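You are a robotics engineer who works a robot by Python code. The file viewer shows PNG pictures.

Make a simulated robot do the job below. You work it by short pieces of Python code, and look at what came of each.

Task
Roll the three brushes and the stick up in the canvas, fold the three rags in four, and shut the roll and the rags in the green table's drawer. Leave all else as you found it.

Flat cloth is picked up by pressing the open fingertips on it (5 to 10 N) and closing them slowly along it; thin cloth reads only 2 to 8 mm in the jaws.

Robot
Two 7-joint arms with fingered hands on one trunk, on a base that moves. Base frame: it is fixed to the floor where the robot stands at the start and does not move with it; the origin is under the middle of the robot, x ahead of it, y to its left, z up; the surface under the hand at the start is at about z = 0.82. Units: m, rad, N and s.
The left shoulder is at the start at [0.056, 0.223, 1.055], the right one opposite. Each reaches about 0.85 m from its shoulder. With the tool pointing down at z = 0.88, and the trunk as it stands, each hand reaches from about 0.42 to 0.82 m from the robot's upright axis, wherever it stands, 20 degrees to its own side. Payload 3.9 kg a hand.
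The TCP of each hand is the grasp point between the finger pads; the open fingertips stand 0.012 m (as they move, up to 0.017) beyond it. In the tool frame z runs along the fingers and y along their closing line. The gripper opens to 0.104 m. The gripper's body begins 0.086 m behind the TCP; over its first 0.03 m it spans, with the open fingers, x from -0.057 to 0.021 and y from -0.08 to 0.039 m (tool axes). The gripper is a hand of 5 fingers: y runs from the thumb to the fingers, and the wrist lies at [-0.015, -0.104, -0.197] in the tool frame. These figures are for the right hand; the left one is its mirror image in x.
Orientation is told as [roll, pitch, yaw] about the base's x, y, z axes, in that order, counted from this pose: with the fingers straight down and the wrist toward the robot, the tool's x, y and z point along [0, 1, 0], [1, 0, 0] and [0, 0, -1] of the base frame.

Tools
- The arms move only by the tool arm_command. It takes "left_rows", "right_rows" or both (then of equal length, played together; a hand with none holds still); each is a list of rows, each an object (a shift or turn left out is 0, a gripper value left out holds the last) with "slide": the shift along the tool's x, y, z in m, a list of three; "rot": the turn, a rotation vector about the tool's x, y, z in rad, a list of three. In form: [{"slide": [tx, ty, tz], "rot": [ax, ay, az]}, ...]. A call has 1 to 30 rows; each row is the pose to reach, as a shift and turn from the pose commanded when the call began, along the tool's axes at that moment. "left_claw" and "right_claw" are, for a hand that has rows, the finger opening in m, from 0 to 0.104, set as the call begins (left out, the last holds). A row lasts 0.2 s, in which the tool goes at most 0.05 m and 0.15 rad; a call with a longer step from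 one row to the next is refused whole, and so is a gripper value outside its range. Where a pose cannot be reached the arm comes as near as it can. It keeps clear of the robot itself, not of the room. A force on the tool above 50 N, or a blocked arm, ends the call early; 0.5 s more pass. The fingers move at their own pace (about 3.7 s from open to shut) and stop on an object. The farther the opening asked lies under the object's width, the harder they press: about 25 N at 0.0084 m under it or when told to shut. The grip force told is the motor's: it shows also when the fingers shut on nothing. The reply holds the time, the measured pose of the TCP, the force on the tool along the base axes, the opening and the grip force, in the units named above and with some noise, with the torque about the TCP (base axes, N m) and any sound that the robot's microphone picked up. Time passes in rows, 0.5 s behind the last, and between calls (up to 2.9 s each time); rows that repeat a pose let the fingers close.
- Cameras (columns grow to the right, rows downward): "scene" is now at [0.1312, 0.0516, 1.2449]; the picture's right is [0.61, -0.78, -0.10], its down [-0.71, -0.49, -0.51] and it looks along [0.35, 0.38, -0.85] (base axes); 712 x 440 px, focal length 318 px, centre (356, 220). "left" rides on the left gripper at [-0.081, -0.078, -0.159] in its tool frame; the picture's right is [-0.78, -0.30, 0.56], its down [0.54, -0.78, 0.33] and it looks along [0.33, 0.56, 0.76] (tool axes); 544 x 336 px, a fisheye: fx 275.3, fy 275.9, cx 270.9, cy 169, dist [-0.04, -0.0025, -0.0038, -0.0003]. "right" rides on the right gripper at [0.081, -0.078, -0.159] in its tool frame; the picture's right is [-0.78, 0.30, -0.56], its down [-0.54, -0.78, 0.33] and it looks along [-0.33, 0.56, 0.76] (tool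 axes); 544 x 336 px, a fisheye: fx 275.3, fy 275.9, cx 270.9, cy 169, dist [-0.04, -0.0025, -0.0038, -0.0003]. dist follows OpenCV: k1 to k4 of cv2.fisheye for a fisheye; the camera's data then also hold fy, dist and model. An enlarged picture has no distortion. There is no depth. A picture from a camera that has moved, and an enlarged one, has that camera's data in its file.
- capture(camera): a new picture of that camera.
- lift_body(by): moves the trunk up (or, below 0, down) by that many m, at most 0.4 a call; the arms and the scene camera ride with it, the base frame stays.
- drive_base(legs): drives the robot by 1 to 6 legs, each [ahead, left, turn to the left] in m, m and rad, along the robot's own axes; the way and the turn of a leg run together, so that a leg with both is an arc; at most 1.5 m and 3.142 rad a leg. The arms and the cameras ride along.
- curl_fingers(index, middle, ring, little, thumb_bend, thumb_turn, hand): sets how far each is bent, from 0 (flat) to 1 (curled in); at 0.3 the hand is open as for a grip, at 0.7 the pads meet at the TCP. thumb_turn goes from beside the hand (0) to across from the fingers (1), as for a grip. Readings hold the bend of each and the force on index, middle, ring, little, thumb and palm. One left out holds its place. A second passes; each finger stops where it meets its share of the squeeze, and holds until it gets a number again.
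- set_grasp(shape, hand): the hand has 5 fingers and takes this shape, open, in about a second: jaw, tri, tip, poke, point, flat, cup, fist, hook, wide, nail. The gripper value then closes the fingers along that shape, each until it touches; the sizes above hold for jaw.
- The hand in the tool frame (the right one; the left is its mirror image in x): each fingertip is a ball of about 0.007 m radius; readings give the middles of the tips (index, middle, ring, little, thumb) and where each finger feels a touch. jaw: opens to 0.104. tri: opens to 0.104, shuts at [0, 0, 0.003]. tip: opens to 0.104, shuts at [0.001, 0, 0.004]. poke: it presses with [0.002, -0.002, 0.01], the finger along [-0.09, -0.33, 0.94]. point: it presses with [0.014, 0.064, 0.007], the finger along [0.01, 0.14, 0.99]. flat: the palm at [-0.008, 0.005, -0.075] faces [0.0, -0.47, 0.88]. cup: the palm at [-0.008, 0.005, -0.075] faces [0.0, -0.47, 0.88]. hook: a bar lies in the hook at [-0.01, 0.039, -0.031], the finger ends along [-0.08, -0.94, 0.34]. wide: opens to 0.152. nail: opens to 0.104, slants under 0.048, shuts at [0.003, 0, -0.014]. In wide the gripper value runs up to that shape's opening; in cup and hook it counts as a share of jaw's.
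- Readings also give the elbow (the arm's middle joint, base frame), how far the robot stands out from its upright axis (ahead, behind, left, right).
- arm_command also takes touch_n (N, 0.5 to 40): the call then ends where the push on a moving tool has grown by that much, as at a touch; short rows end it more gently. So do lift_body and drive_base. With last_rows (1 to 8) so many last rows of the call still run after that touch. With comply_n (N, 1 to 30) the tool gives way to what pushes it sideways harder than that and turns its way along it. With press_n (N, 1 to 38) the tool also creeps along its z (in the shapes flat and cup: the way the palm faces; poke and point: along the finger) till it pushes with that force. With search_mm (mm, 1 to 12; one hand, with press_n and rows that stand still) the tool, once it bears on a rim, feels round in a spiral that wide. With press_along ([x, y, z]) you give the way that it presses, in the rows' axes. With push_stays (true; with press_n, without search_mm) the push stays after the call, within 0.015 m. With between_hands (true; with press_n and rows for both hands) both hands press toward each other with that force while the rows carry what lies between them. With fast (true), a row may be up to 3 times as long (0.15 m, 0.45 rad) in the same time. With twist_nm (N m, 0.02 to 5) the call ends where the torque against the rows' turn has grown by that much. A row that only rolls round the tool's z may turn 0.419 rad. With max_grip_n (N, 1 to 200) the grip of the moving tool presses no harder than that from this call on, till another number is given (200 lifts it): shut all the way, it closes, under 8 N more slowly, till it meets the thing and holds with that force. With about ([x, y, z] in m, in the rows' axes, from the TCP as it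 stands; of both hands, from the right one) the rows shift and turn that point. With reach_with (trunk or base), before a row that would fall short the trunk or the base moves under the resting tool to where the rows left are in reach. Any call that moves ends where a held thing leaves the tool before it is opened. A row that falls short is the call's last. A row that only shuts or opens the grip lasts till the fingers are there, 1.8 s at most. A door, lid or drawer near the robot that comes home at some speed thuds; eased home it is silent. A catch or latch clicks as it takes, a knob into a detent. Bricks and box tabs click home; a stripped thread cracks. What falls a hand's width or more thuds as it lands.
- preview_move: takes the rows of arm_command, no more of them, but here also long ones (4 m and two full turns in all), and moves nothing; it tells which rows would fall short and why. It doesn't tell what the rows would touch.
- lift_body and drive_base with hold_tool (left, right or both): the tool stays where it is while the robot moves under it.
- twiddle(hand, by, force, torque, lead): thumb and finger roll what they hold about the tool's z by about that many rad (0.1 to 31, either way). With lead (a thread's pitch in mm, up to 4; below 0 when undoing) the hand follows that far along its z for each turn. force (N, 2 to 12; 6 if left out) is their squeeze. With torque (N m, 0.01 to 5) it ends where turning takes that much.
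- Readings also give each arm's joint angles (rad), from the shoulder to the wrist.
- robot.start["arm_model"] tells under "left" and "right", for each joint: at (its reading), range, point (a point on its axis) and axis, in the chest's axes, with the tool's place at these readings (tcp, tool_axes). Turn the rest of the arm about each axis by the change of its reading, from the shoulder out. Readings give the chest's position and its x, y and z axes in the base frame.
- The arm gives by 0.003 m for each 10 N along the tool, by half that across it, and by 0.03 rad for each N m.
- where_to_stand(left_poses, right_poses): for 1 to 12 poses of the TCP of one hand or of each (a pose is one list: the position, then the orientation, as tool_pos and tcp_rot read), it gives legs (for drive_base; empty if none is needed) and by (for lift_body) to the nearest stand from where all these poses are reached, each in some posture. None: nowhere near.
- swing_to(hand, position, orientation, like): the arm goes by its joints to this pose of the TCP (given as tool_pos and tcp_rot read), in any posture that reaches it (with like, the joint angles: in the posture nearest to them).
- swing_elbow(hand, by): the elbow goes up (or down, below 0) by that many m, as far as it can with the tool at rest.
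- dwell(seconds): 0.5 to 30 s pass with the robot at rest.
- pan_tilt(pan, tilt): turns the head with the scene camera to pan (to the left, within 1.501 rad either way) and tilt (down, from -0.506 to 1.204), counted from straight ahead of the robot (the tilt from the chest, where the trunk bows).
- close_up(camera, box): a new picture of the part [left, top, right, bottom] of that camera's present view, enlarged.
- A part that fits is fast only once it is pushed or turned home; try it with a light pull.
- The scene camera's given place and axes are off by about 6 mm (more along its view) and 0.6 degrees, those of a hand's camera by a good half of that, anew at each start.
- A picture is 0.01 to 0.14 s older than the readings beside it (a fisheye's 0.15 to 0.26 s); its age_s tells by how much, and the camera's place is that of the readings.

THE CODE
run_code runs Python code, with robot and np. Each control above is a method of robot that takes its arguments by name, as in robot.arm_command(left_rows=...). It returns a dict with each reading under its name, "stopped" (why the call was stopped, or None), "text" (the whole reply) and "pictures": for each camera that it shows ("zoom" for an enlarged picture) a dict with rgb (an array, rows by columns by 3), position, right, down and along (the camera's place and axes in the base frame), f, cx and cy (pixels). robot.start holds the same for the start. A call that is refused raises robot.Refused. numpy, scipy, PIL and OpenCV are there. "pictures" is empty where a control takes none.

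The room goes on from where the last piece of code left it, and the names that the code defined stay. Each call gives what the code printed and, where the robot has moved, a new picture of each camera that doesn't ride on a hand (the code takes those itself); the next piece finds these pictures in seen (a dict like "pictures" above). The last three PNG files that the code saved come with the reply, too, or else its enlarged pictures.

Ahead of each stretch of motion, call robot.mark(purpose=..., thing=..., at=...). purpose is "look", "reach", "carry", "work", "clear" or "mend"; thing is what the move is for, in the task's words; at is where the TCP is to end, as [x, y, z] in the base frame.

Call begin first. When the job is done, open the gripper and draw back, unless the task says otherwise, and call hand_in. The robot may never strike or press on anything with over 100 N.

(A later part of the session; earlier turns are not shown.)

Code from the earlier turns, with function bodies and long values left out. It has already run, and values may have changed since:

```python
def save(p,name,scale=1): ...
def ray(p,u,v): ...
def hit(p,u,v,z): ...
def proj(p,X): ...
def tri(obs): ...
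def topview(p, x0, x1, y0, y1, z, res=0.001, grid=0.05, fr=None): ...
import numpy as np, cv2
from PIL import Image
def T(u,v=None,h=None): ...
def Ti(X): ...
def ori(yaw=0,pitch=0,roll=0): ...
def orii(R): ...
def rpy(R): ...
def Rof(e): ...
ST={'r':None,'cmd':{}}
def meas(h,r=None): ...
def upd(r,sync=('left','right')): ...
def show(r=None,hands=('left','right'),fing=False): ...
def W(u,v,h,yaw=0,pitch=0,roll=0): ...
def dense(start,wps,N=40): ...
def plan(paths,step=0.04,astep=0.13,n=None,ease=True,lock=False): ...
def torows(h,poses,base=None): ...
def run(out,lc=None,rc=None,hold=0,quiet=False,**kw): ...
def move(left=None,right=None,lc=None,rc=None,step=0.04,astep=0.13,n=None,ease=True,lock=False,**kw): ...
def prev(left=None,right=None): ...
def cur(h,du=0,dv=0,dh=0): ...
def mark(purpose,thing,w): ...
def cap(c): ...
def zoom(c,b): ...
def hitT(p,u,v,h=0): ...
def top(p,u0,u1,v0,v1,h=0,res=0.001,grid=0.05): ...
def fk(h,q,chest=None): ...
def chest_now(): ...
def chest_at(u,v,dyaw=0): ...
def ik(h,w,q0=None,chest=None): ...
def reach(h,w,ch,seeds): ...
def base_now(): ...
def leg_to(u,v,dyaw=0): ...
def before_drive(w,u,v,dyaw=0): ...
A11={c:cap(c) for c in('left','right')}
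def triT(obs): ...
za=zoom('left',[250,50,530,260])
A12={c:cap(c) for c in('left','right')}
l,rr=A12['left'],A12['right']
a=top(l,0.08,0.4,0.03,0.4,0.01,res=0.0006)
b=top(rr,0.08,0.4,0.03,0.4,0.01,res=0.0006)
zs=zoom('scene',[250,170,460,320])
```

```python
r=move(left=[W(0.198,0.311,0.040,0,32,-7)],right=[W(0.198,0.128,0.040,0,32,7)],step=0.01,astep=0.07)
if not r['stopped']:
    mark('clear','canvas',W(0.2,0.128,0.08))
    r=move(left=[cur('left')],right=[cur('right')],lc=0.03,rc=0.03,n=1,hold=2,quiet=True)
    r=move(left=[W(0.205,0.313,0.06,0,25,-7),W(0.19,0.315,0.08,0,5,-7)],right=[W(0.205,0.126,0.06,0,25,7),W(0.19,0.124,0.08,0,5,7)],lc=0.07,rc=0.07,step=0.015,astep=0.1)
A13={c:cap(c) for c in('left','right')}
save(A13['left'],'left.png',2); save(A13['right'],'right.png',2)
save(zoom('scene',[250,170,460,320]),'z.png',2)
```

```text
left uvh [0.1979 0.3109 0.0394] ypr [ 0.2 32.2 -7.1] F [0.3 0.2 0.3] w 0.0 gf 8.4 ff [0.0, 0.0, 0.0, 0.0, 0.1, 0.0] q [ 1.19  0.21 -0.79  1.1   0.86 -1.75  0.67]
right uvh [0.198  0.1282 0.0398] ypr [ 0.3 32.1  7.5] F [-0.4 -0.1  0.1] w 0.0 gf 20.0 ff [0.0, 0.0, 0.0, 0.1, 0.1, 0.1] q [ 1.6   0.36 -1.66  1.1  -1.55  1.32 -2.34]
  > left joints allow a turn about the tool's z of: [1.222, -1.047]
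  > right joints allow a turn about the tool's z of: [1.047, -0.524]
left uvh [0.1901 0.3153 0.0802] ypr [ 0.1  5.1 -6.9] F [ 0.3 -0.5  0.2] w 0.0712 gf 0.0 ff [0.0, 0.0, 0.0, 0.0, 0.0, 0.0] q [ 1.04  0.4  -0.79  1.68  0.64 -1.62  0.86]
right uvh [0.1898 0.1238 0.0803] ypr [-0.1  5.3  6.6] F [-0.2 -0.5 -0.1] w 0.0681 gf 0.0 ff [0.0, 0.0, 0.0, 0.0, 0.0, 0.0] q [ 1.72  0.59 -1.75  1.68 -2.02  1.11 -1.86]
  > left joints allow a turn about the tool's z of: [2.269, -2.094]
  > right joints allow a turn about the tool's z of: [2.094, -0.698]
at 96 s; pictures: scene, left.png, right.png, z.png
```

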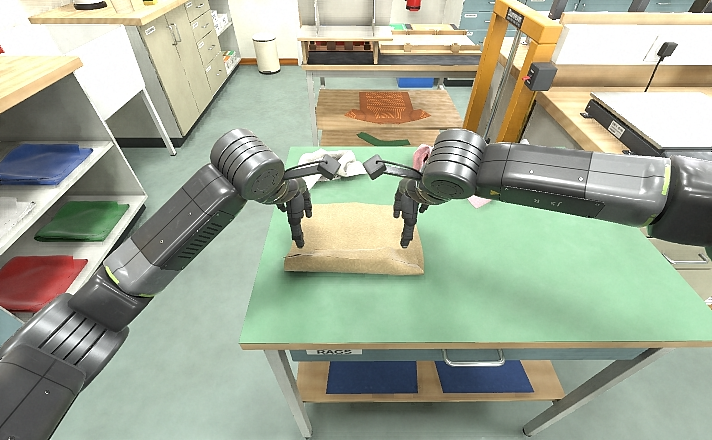

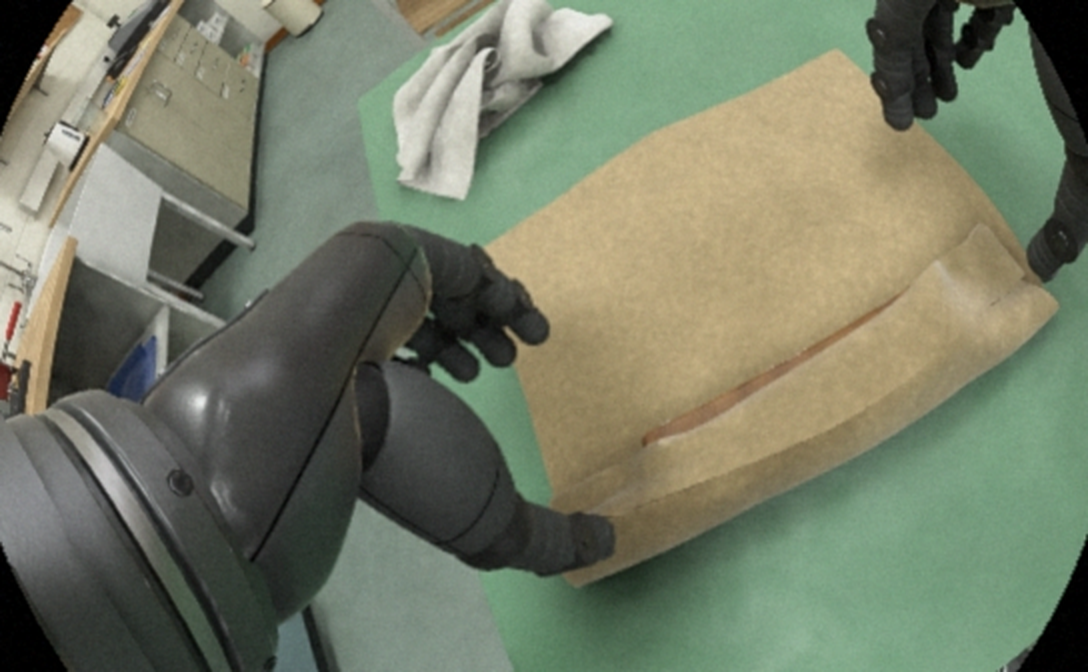

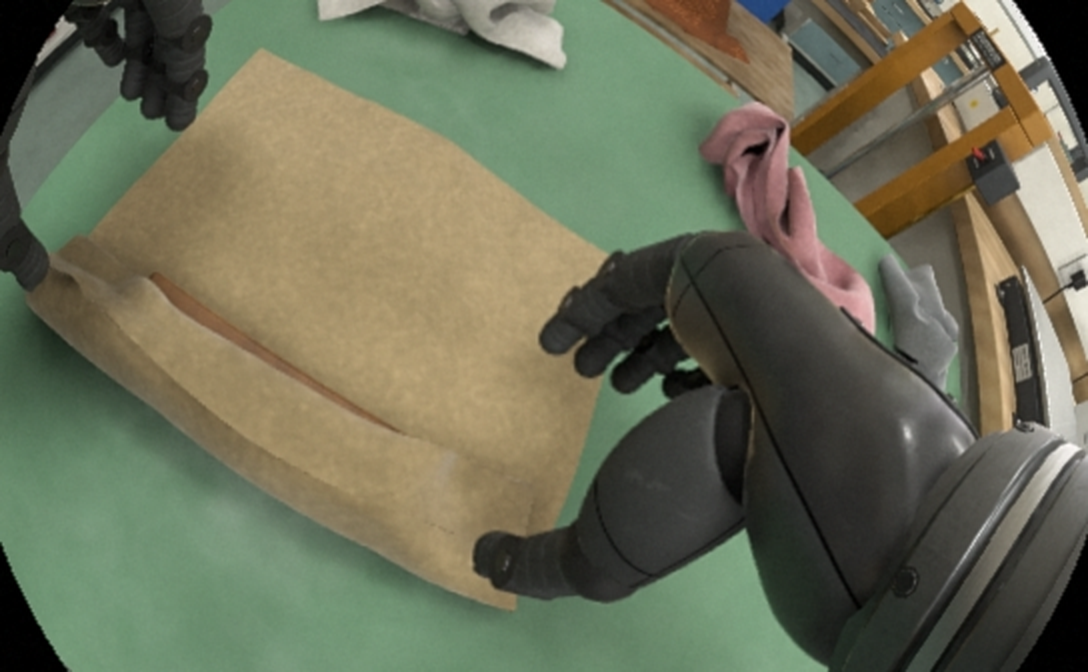

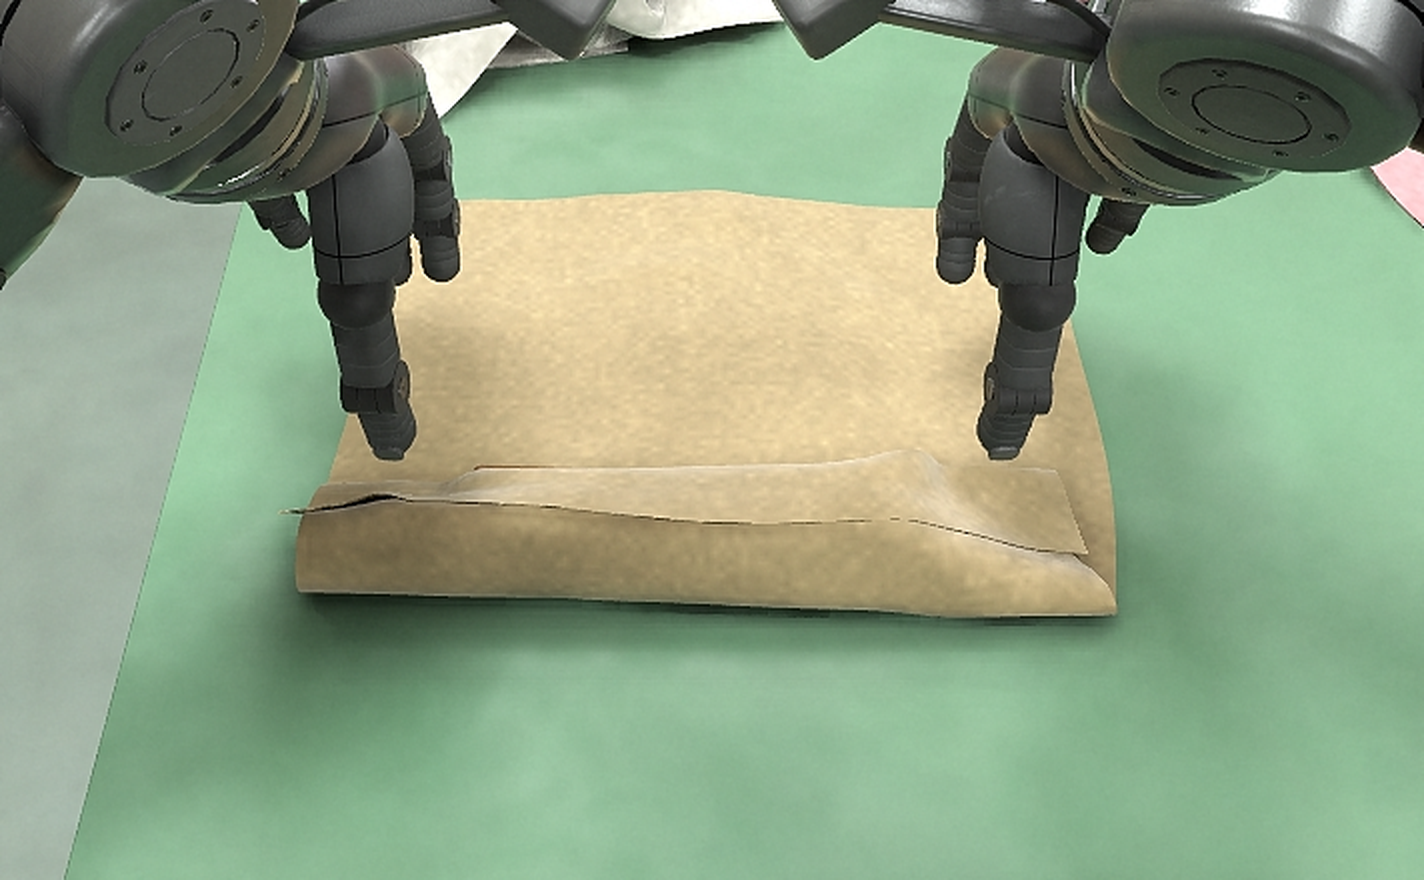

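```python
l,rr=A13['left'],A13['right']
a=top(l,0.08,0.4,0.03,0.4,0.02,res=0.0006)
b=top(rr,0.08,0.4,0.03,0.4,0.02,res=0.0006)
Image.fromarray(np.hstack([a,b])).save('a.png')
za=zoom('left',[260,70,544,310]); save(za,'za.png',2)
zb_=zoom('right',[0,90,290,320]); save(zb_,'zb.png',2)
```

```text
at 96 s; pictures: a.png, za.png, zb.png
```

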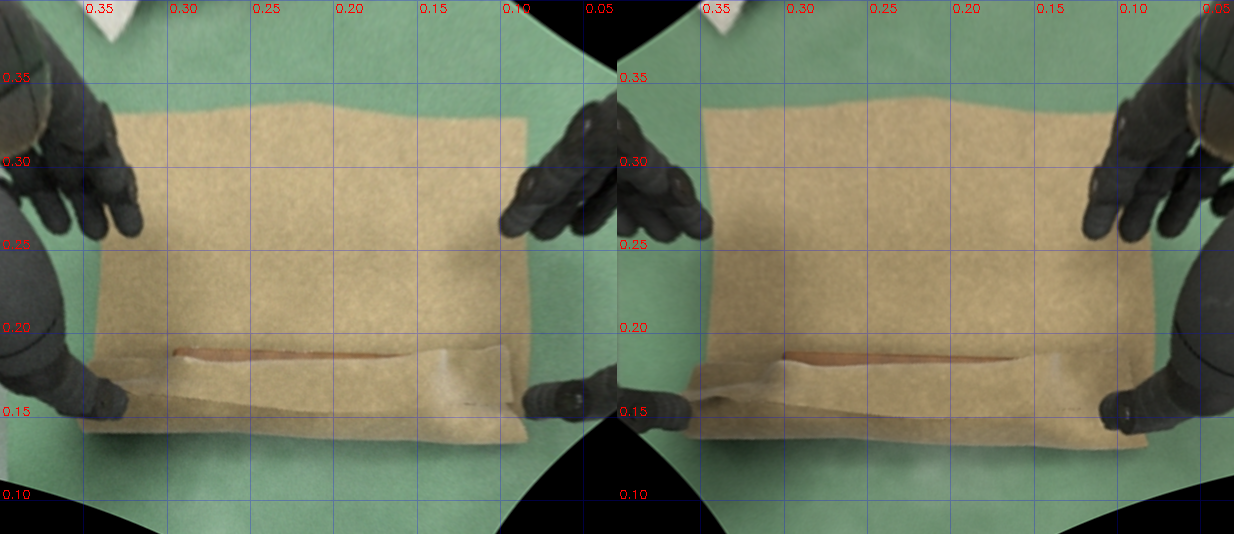

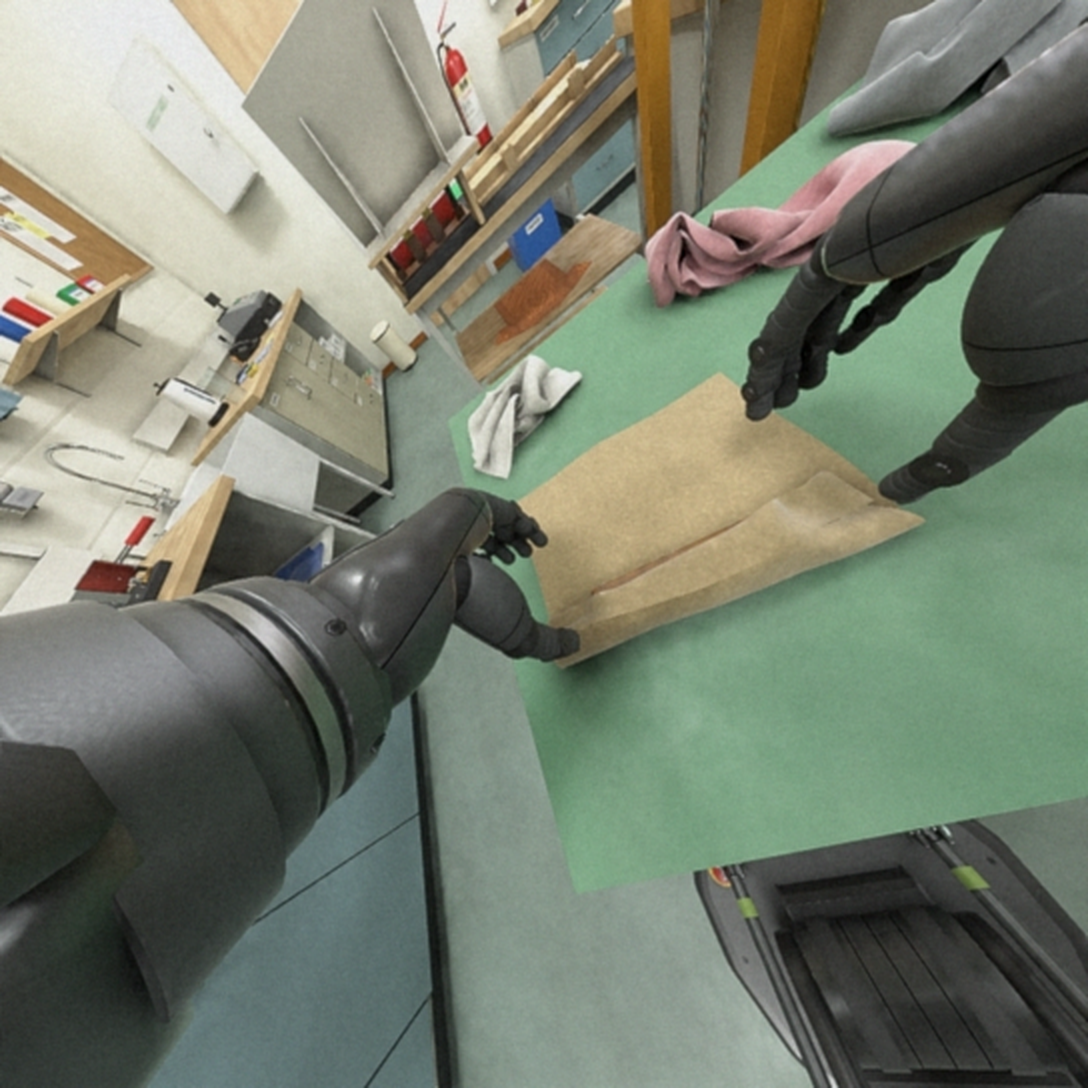

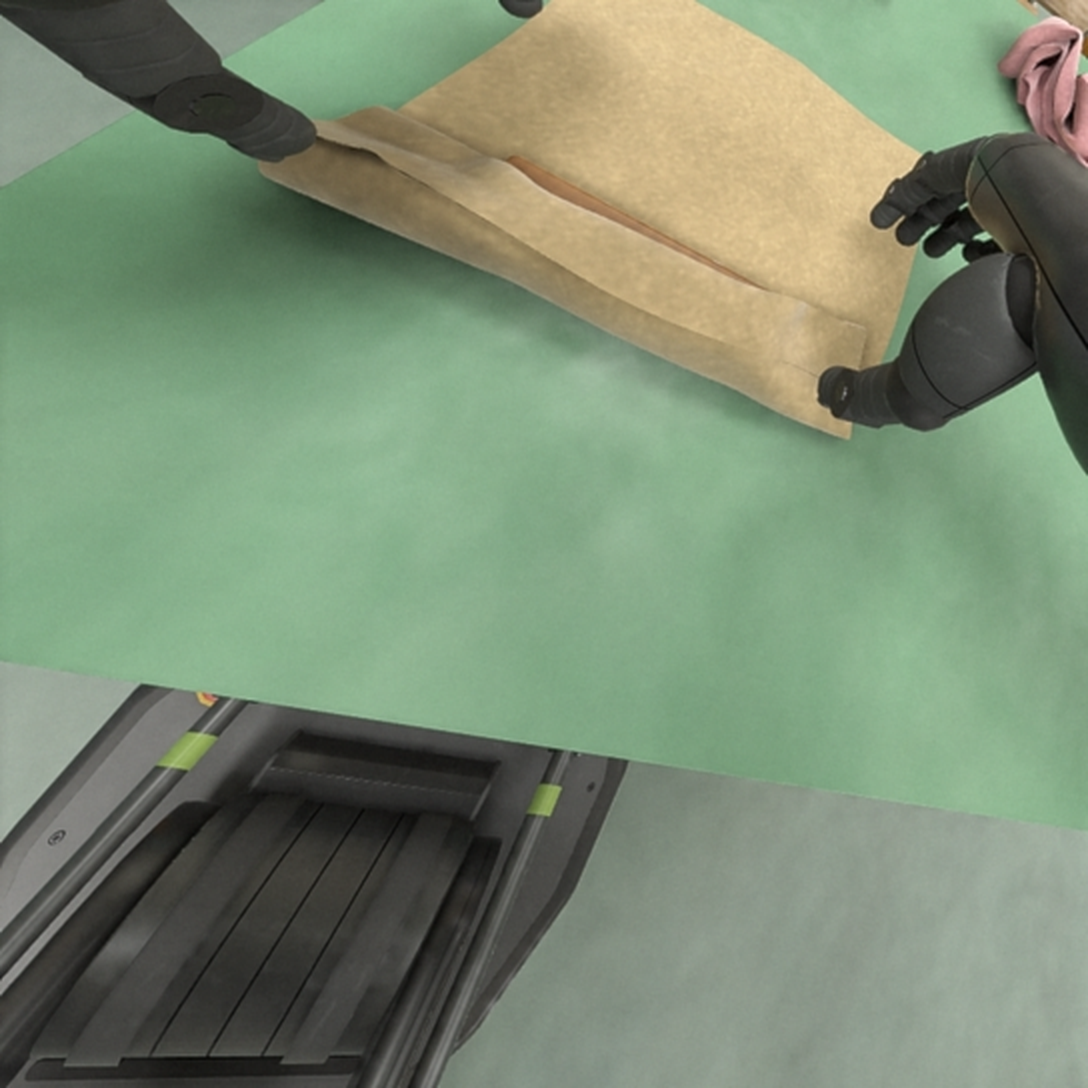

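```python
zs=zoom('scene',[290,225,440,285]); save(zs,'z.png',2)
za=zoom('left',[290,150,420,270]); save(za,'za.png',2)
zb_=zoom('right',[130,160,270,290]); save(zb_,'zb.png',2)
print('stick L',triT([(l,643/2,440/2),(rr,152/2,272/2)]))
print('bump R',triT([(l,937/2,260/2),(rr,452/2,452/2)]))
```

```text
stick L (array([0.1837, 0.292 , 0.0381]), [0.0005, 0.0005])
bump R (array([0.1856, 0.1396, 0.033 ]), [0.0009, 0.0009])
at 96 s; pictures: z.png, za.png, zb.png
```

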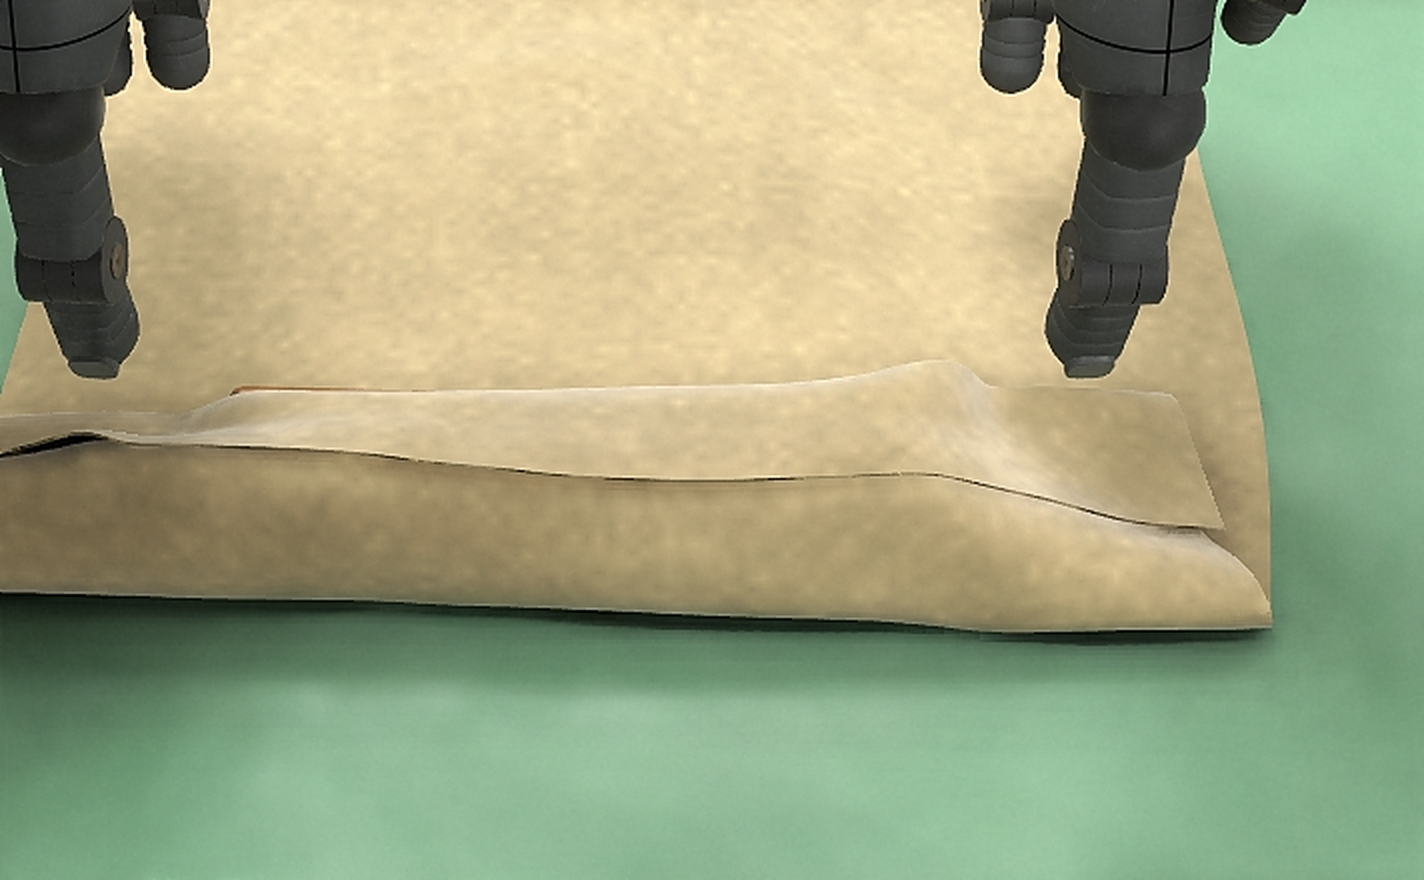

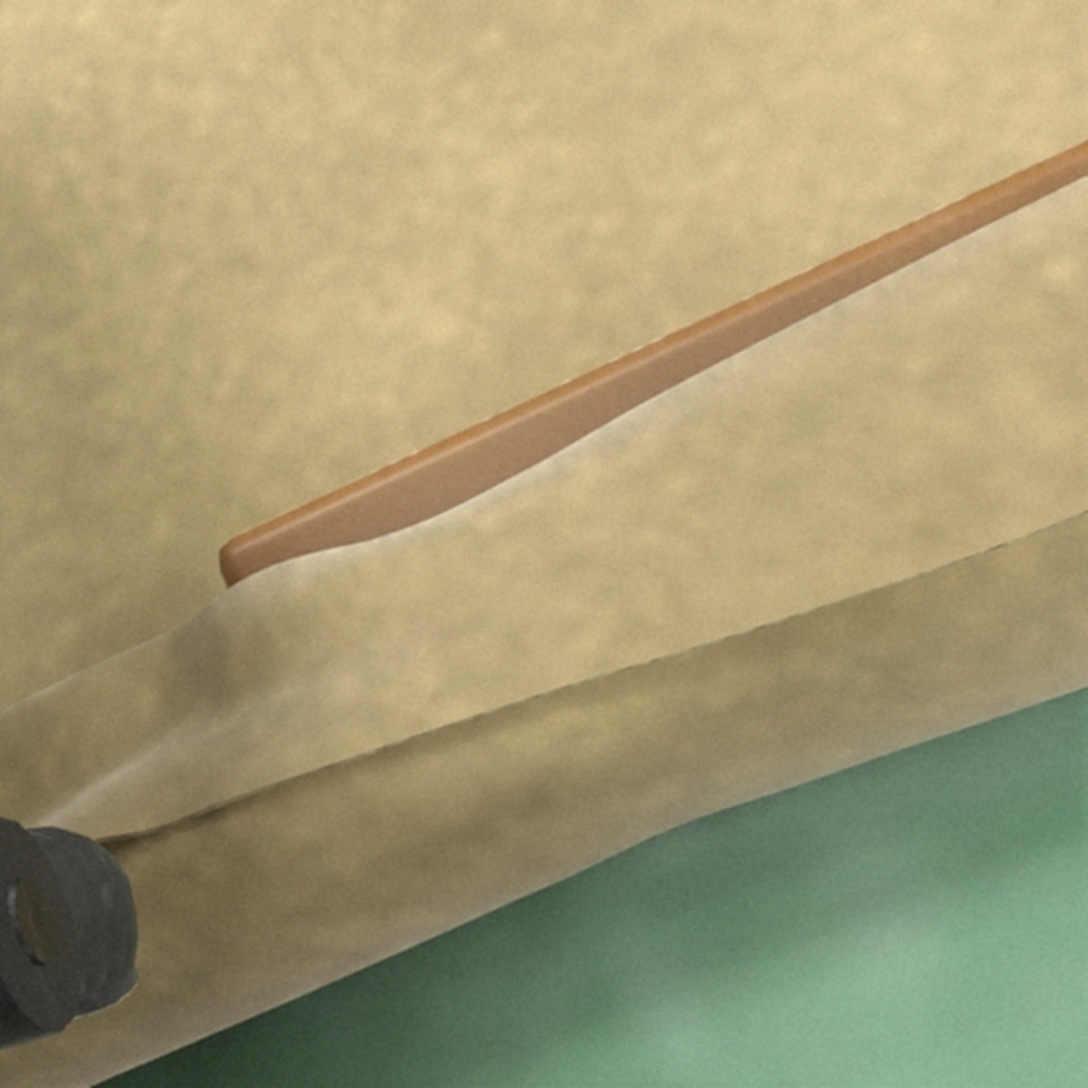

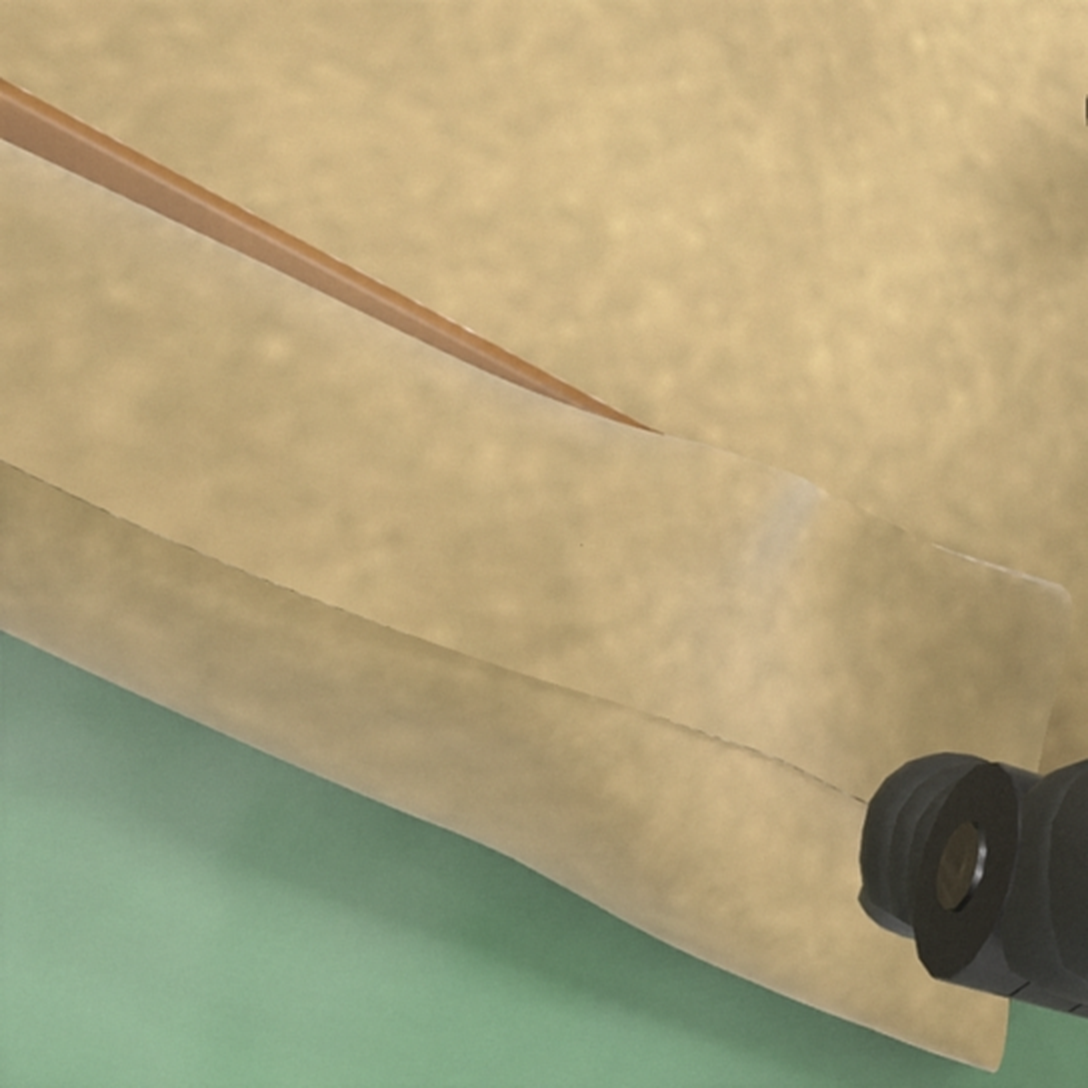

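```python
wl=W(0.329,0.303,0.03,0,0,-7); wr=W(0.329,0.117,0.03,0,0,7)
prev(left=[wl,W(0.329,0.303,0.012,0,0,-7),W(0.19,0.303,0.15,0,-10,-7),W(0.08,0.303,0.02,0,-20,-7)],right=[wr,W(0.329,0.117,0.012,0,0,7),W(0.19,0.117,0.15,0,-10,7),W(0.08,0.117,0.02,0,-20,7)])
mark('reach','far edge of the canvas',wr)
r=move(left=[W(0.28,0.306,0.065,0,0,-7),wl],right=[W(0.28,0.119,0.065,0,0,7),wr],lc=0.024,rc=0.024,step=0.025)
A14={c:cap(c) for c in('left','right')}
a=top(A14['left'],0.25,0.45,0.03,0.4,0.001,res=0.0005)
b=top(A14['right'],0.25,0.45,0.03,0.4,0.001,res=0.0005)
Image.fromarray(np.vstack([a,b])).save('a.png')
show(fing=True)
```

```text
right hand would fall short: row 4 (row 4: joint 3, 5 at its end (1 is at the shoulder); short by 0.023 m and 0.035 rad; another posture of the arm reaches the last pose; with reach_with the robot looks for a place from which the rows are in reach)
left fingertips at the last pose, as now bent (base frame): [[0.421, 0.663, 0.851], [0.419, 0.68, 0.849], [0.417, 0.697, 0.851], [0.412, 0.713, 0.862], [0.341, 0.658, 0.822]]
right fingertips at the last pose, as now bent (base frame): [[0.444, 0.492, 0.851], [0.447, 0.475, 0.849], [0.449, 0.459, 0.851], [0.449, 0.442, 0.862], [0.366, 0.475, 0.822]]
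left uvh [0.3292 0.3023 0.0296] ypr [-0.2  0.3 -6.8] F [ 0.3 -0.3  0.8] w 0.0244 gf 0.1 ff [0.1, 0.0, 0.1, 0.1, 0.0, 0.1] q [ 1.18  0.16 -0.82  0.96  0.56 -1.17  0.6 ]
right uvh [0.3293 0.1164 0.0299] ypr [ 0.2 -0.1  7. ] F [-0.4 -0.5 -0.3] w 0.0242 gf 0.0 ff [0.1, 0.1, 0.0, 0.1, 0.0, 0.1] q [ 1.57  0.33 -1.72  1.   -1.95  0.83 -2.24]
  > left joints allow a turn about the tool's z of: [0.873, -0.873]
  > right joints allow a turn about the tool's z of: [1.047, -0.349]
left uvh [0.3292 0.3023 0.0296] ypr [-0.2  0.3 -6.8] F [ 0.3 -0.3  0.8] w 0.0244 gf 0.1 ff [0.1, 0.0, 0.1, 0.1, 0.0, 0.1] q [ 1.18  0.16 -0.82  0.96  0.56 -1.17  0.6 ]
  tips [[0.3481, 0.296, 0.026], [0.3482, 0.3122, 0.0241], [0.3494, 0.3297, 0.0263], [0.3511, 0.3462, 0.0366], [0.3094, 0.3016, 0.0262]] bend [0.61, 0.61, 0.61, 0.6, 0.6, 1.0]
right uvh [0.3293 0.1164 0.0299] ypr [ 0.2 -0.1  7. ] F [-0.4 -0.5 -0.3] w 0.0242 gf 0.0 ff [0.1, 0.1, 0.0, 0.1, 0.0, 0.1] q [ 1.57  0.33 -1.72  1.   -1.95  0.83 -2.24]
  tips [[0.3489, 0.1227, 0.0259], [0.3484, 0.1065, 0.0238], [0.3492, 0.0892, 0.0264], [0.3515, 0.072, 0.0361], [0.3094, 0.1165, 0.0268]] bend [0.61, 0.61, 0.61, 0.6, 0.61, 1.0]
  > left joints allow a turn about the tool's z of: [0.873, -0.873]
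  > right joints allow a turn about the tool's z of: [1.047, -0.349]
at 98 s; pictures: scene, a.png
```

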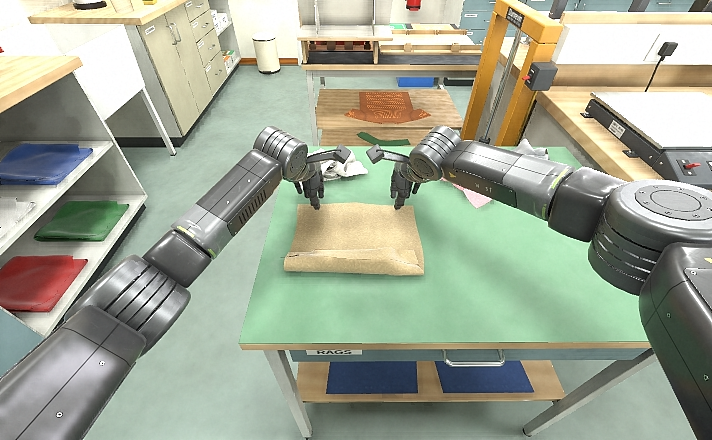

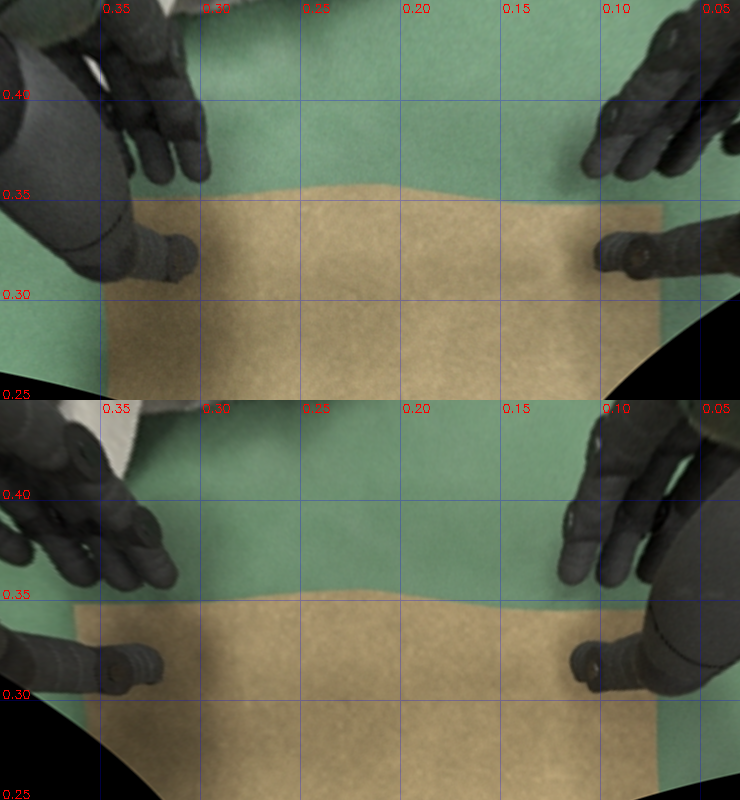

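```python
r=move(left=[W(0.329,0.303,0.013,0,0,-7)],right=[W(0.325,0.118,0.013,0,0,7)],step=0.01,quiet=True)
mark('work','pinch the far edge of the canvas',W(0.317,0.118,0.013))
r=move(left=[cur('left')],right=[cur('right')],n=1,hold=1,press_n=6,quiet=True)
r=move(left=[cur('left',-0.008)],right=[cur('right',-0.008)],n=5,ease=False,hold=2,lc=0,rc=0,press_n=6,max_grip_n=20)
A15={c:cap(c) for c in('left','right')}
save(A15['left'],'left.png',2); save(A15['right'],'right.png',2)
```

```text
left uvh [0.3217 0.3012 0.0131] ypr [-0.3 -0.6 -7.4] F [ 0.1 -1.   6.5] w 0.0 gf 19.9 ff [0.1, 0.3, 0.0, 0.1, 0.0, 0.1] q [ 1.13  0.18 -0.82  1.    0.53 -1.14  0.62]
right uvh [0.3174 0.1193 0.0124] ypr [-0.3 -0.3  7. ] F [-0.1  0.5  5.1] w 0.0 gf 20.3 ff [0.1, 1.0, 0.0, 0.1, 0.0, 0.1] q [ 1.54  0.35 -1.74  1.05 -2.01  0.81 -2.16]
  > left_touch: [-, [0.0145, 0.0017, 0.0111], -, -, -]
  > right_touch: [-, [-0.0142, -0.0004, 0.0107], -, -, -]
  > left joints allow a turn about the tool's z of: [1.047, -0.873]
  > right joints allow a turn about the tool's z of: [1.047, -0.349]
at 103 s; pictures: scene, left.png, right.png
```

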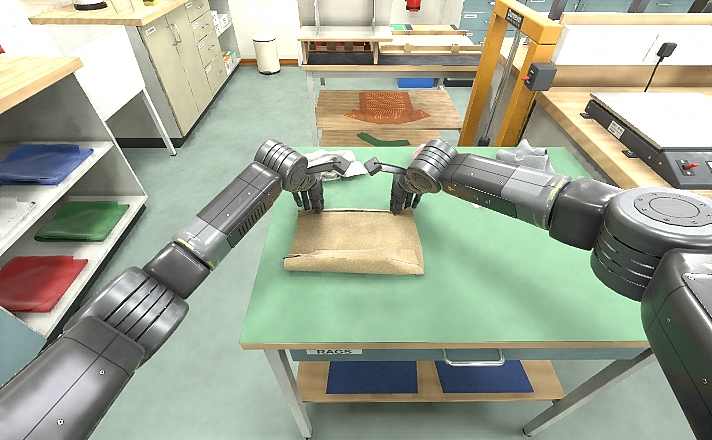

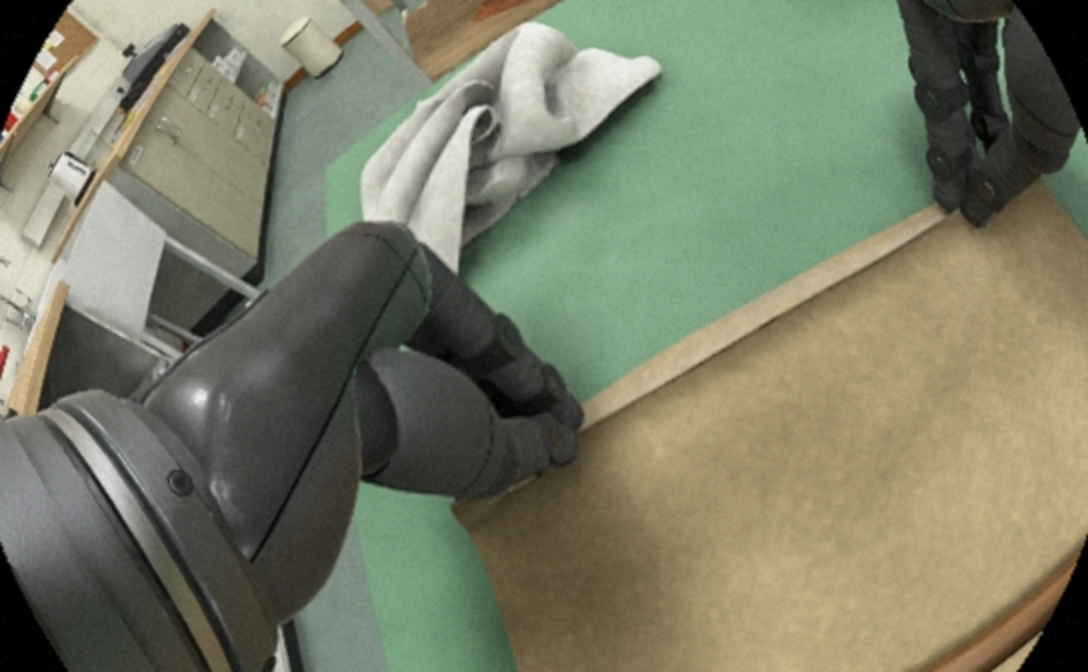

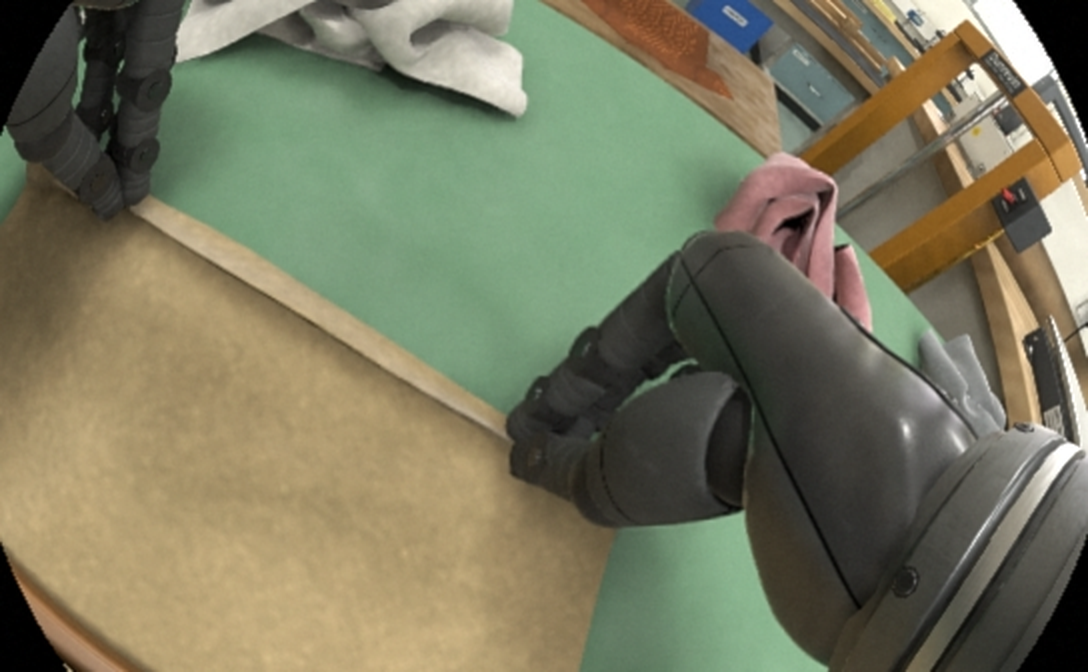

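```python
def both(pts,vl,vr,pitch=0,roll=7):
    return dict(left=[W(u,vl,h,0,pitch,-roll) for u,h in pts],right=[W(u,vr,h,0,pitch,roll) for u,h in pts])
mark('work','wind the canvas round the brushes',W(0.088,0.118,0.02))
r=move(**both([(0.308,0.054),(0.279,0.102),(0.232,0.133),(0.186,0.141)],0.303,0.118),step=0.015)
A16={c:cap(c) for c in('left','right')}
save(A16['left'],'left.png',2)
save(zoom('scene',[250,150,460,300]),'z.png',2)
```

```text
left uvh [0.1858 0.3026 0.1391] ypr [ 0.3  0.5 -7. ] F [ 0.5 -2.5  0.3] w 0.0 gf 19.2 ff [0.1, 0.0, 0.0, 0.1, 0.0, 0.1] q [ 1.11  0.36 -0.75  1.76  0.6  -1.73  0.88]
right uvh [0.1857 0.118  0.1392] ypr [0.2 0.3 7.2] F [-0.1  2.6  0. ] w 0.0 gf 14.3 ff [0.1, 0.0, 0.0, 0.0, 0.0, 0.0] q [ 1.8   0.65 -1.69  1.78 -2.03  1.17 -1.85]
  > left joints allow a turn about the tool's z of: [2.443, -2.269]
  > right joints allow a turn about the tool's z of: [2.443, -0.698]
at 109 s; pictures: scene, left.png, z.png
```

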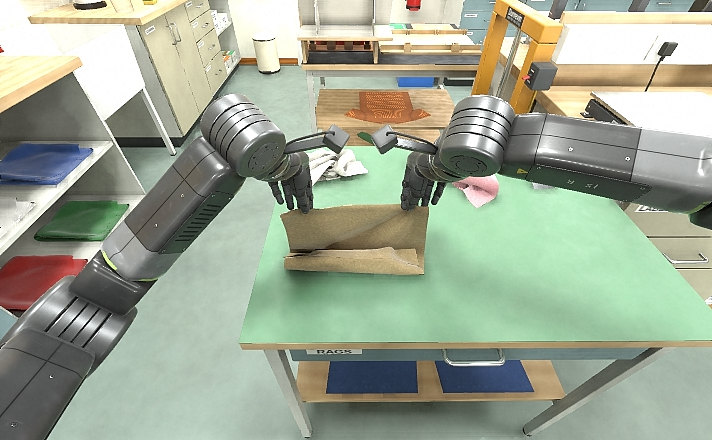

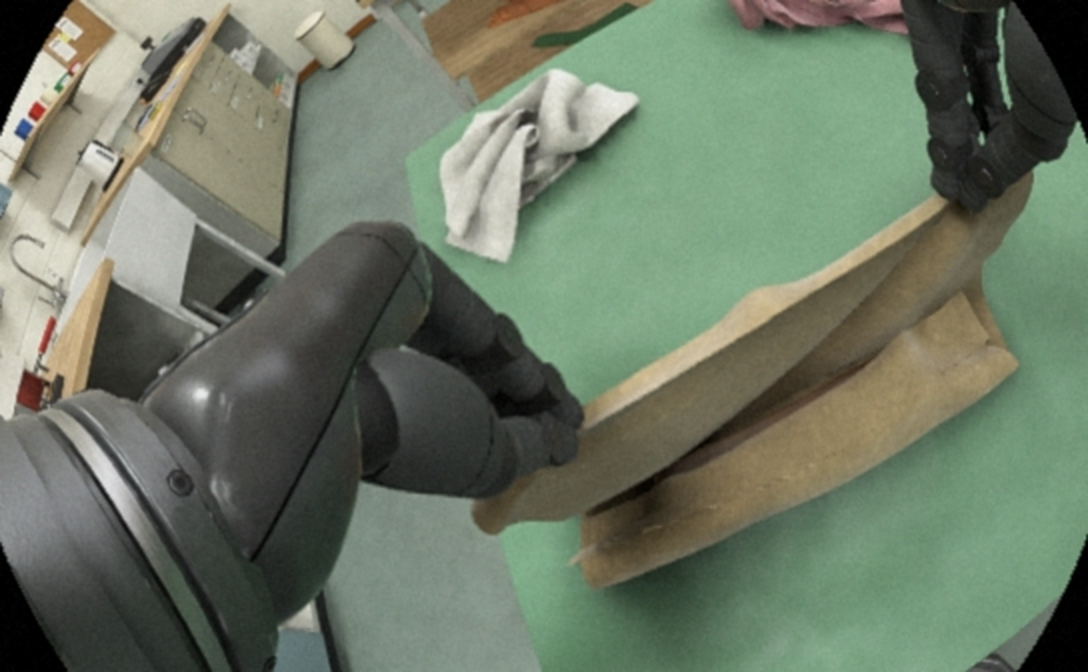

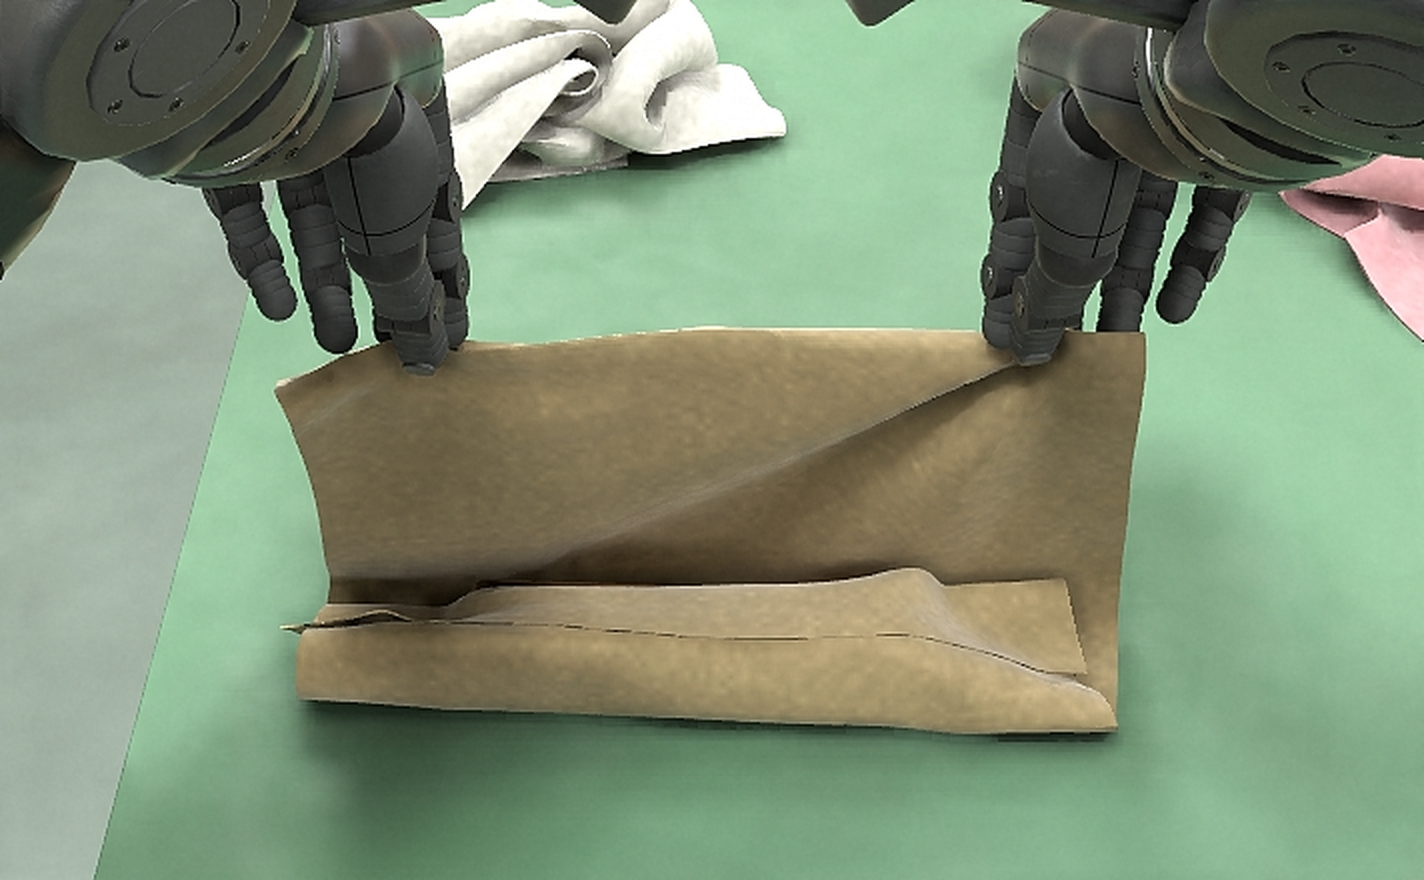

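```python
r=move(**both([(0.160,0.147),(0.123,0.130),(0.090,0.094),(0.076,0.050),(0.078,0.020)],0.305,0.123),step=0.014)
A17={c:cap(c) for c in('left','right')}
save(A17['left'],'left.png',2); save(A17['right'],'right.png',2)
a=top(A17['left'],0.0,0.25,0.03,0.4,0.015,res=0.0006)
b=top(A17['right'],0.0,0.25,0.03,0.4,0.015,res=0.0006)
Image.fromarray(np.hstack([a,b])).save('a.png')
```

```text
left uvh [0.0775 0.3041 0.0185] ypr [ 0.2  0.5 -6.9] F [-0.  -0.3  0.5] w 0.0 gf 20.6 ff [0.1, 0.0, 0.0, 0.0, 0.0, 0.1] q [ 0.75  0.51 -0.87  2.13  0.4  -1.65  1.08]
right uvh [0.0774 0.1227 0.019 ] ypr [0.2 0.4 7.1] F [-0.4  0.3 -0.2] w 0.0 gf 9.3 ff [0.0, 0.0, 0.0, 0.1, 0.0, 0.1] q [ 1.58  0.73 -1.84  2.14 -2.45  1.21 -1.45]
  > left joints allow a turn about the tool's z of: [4.189, -0.524]
  > right joints allow a turn about the tool's z of: [5.061, -0.873]
at 116 s; pictures: scene, left.png, right.png, a.png
```

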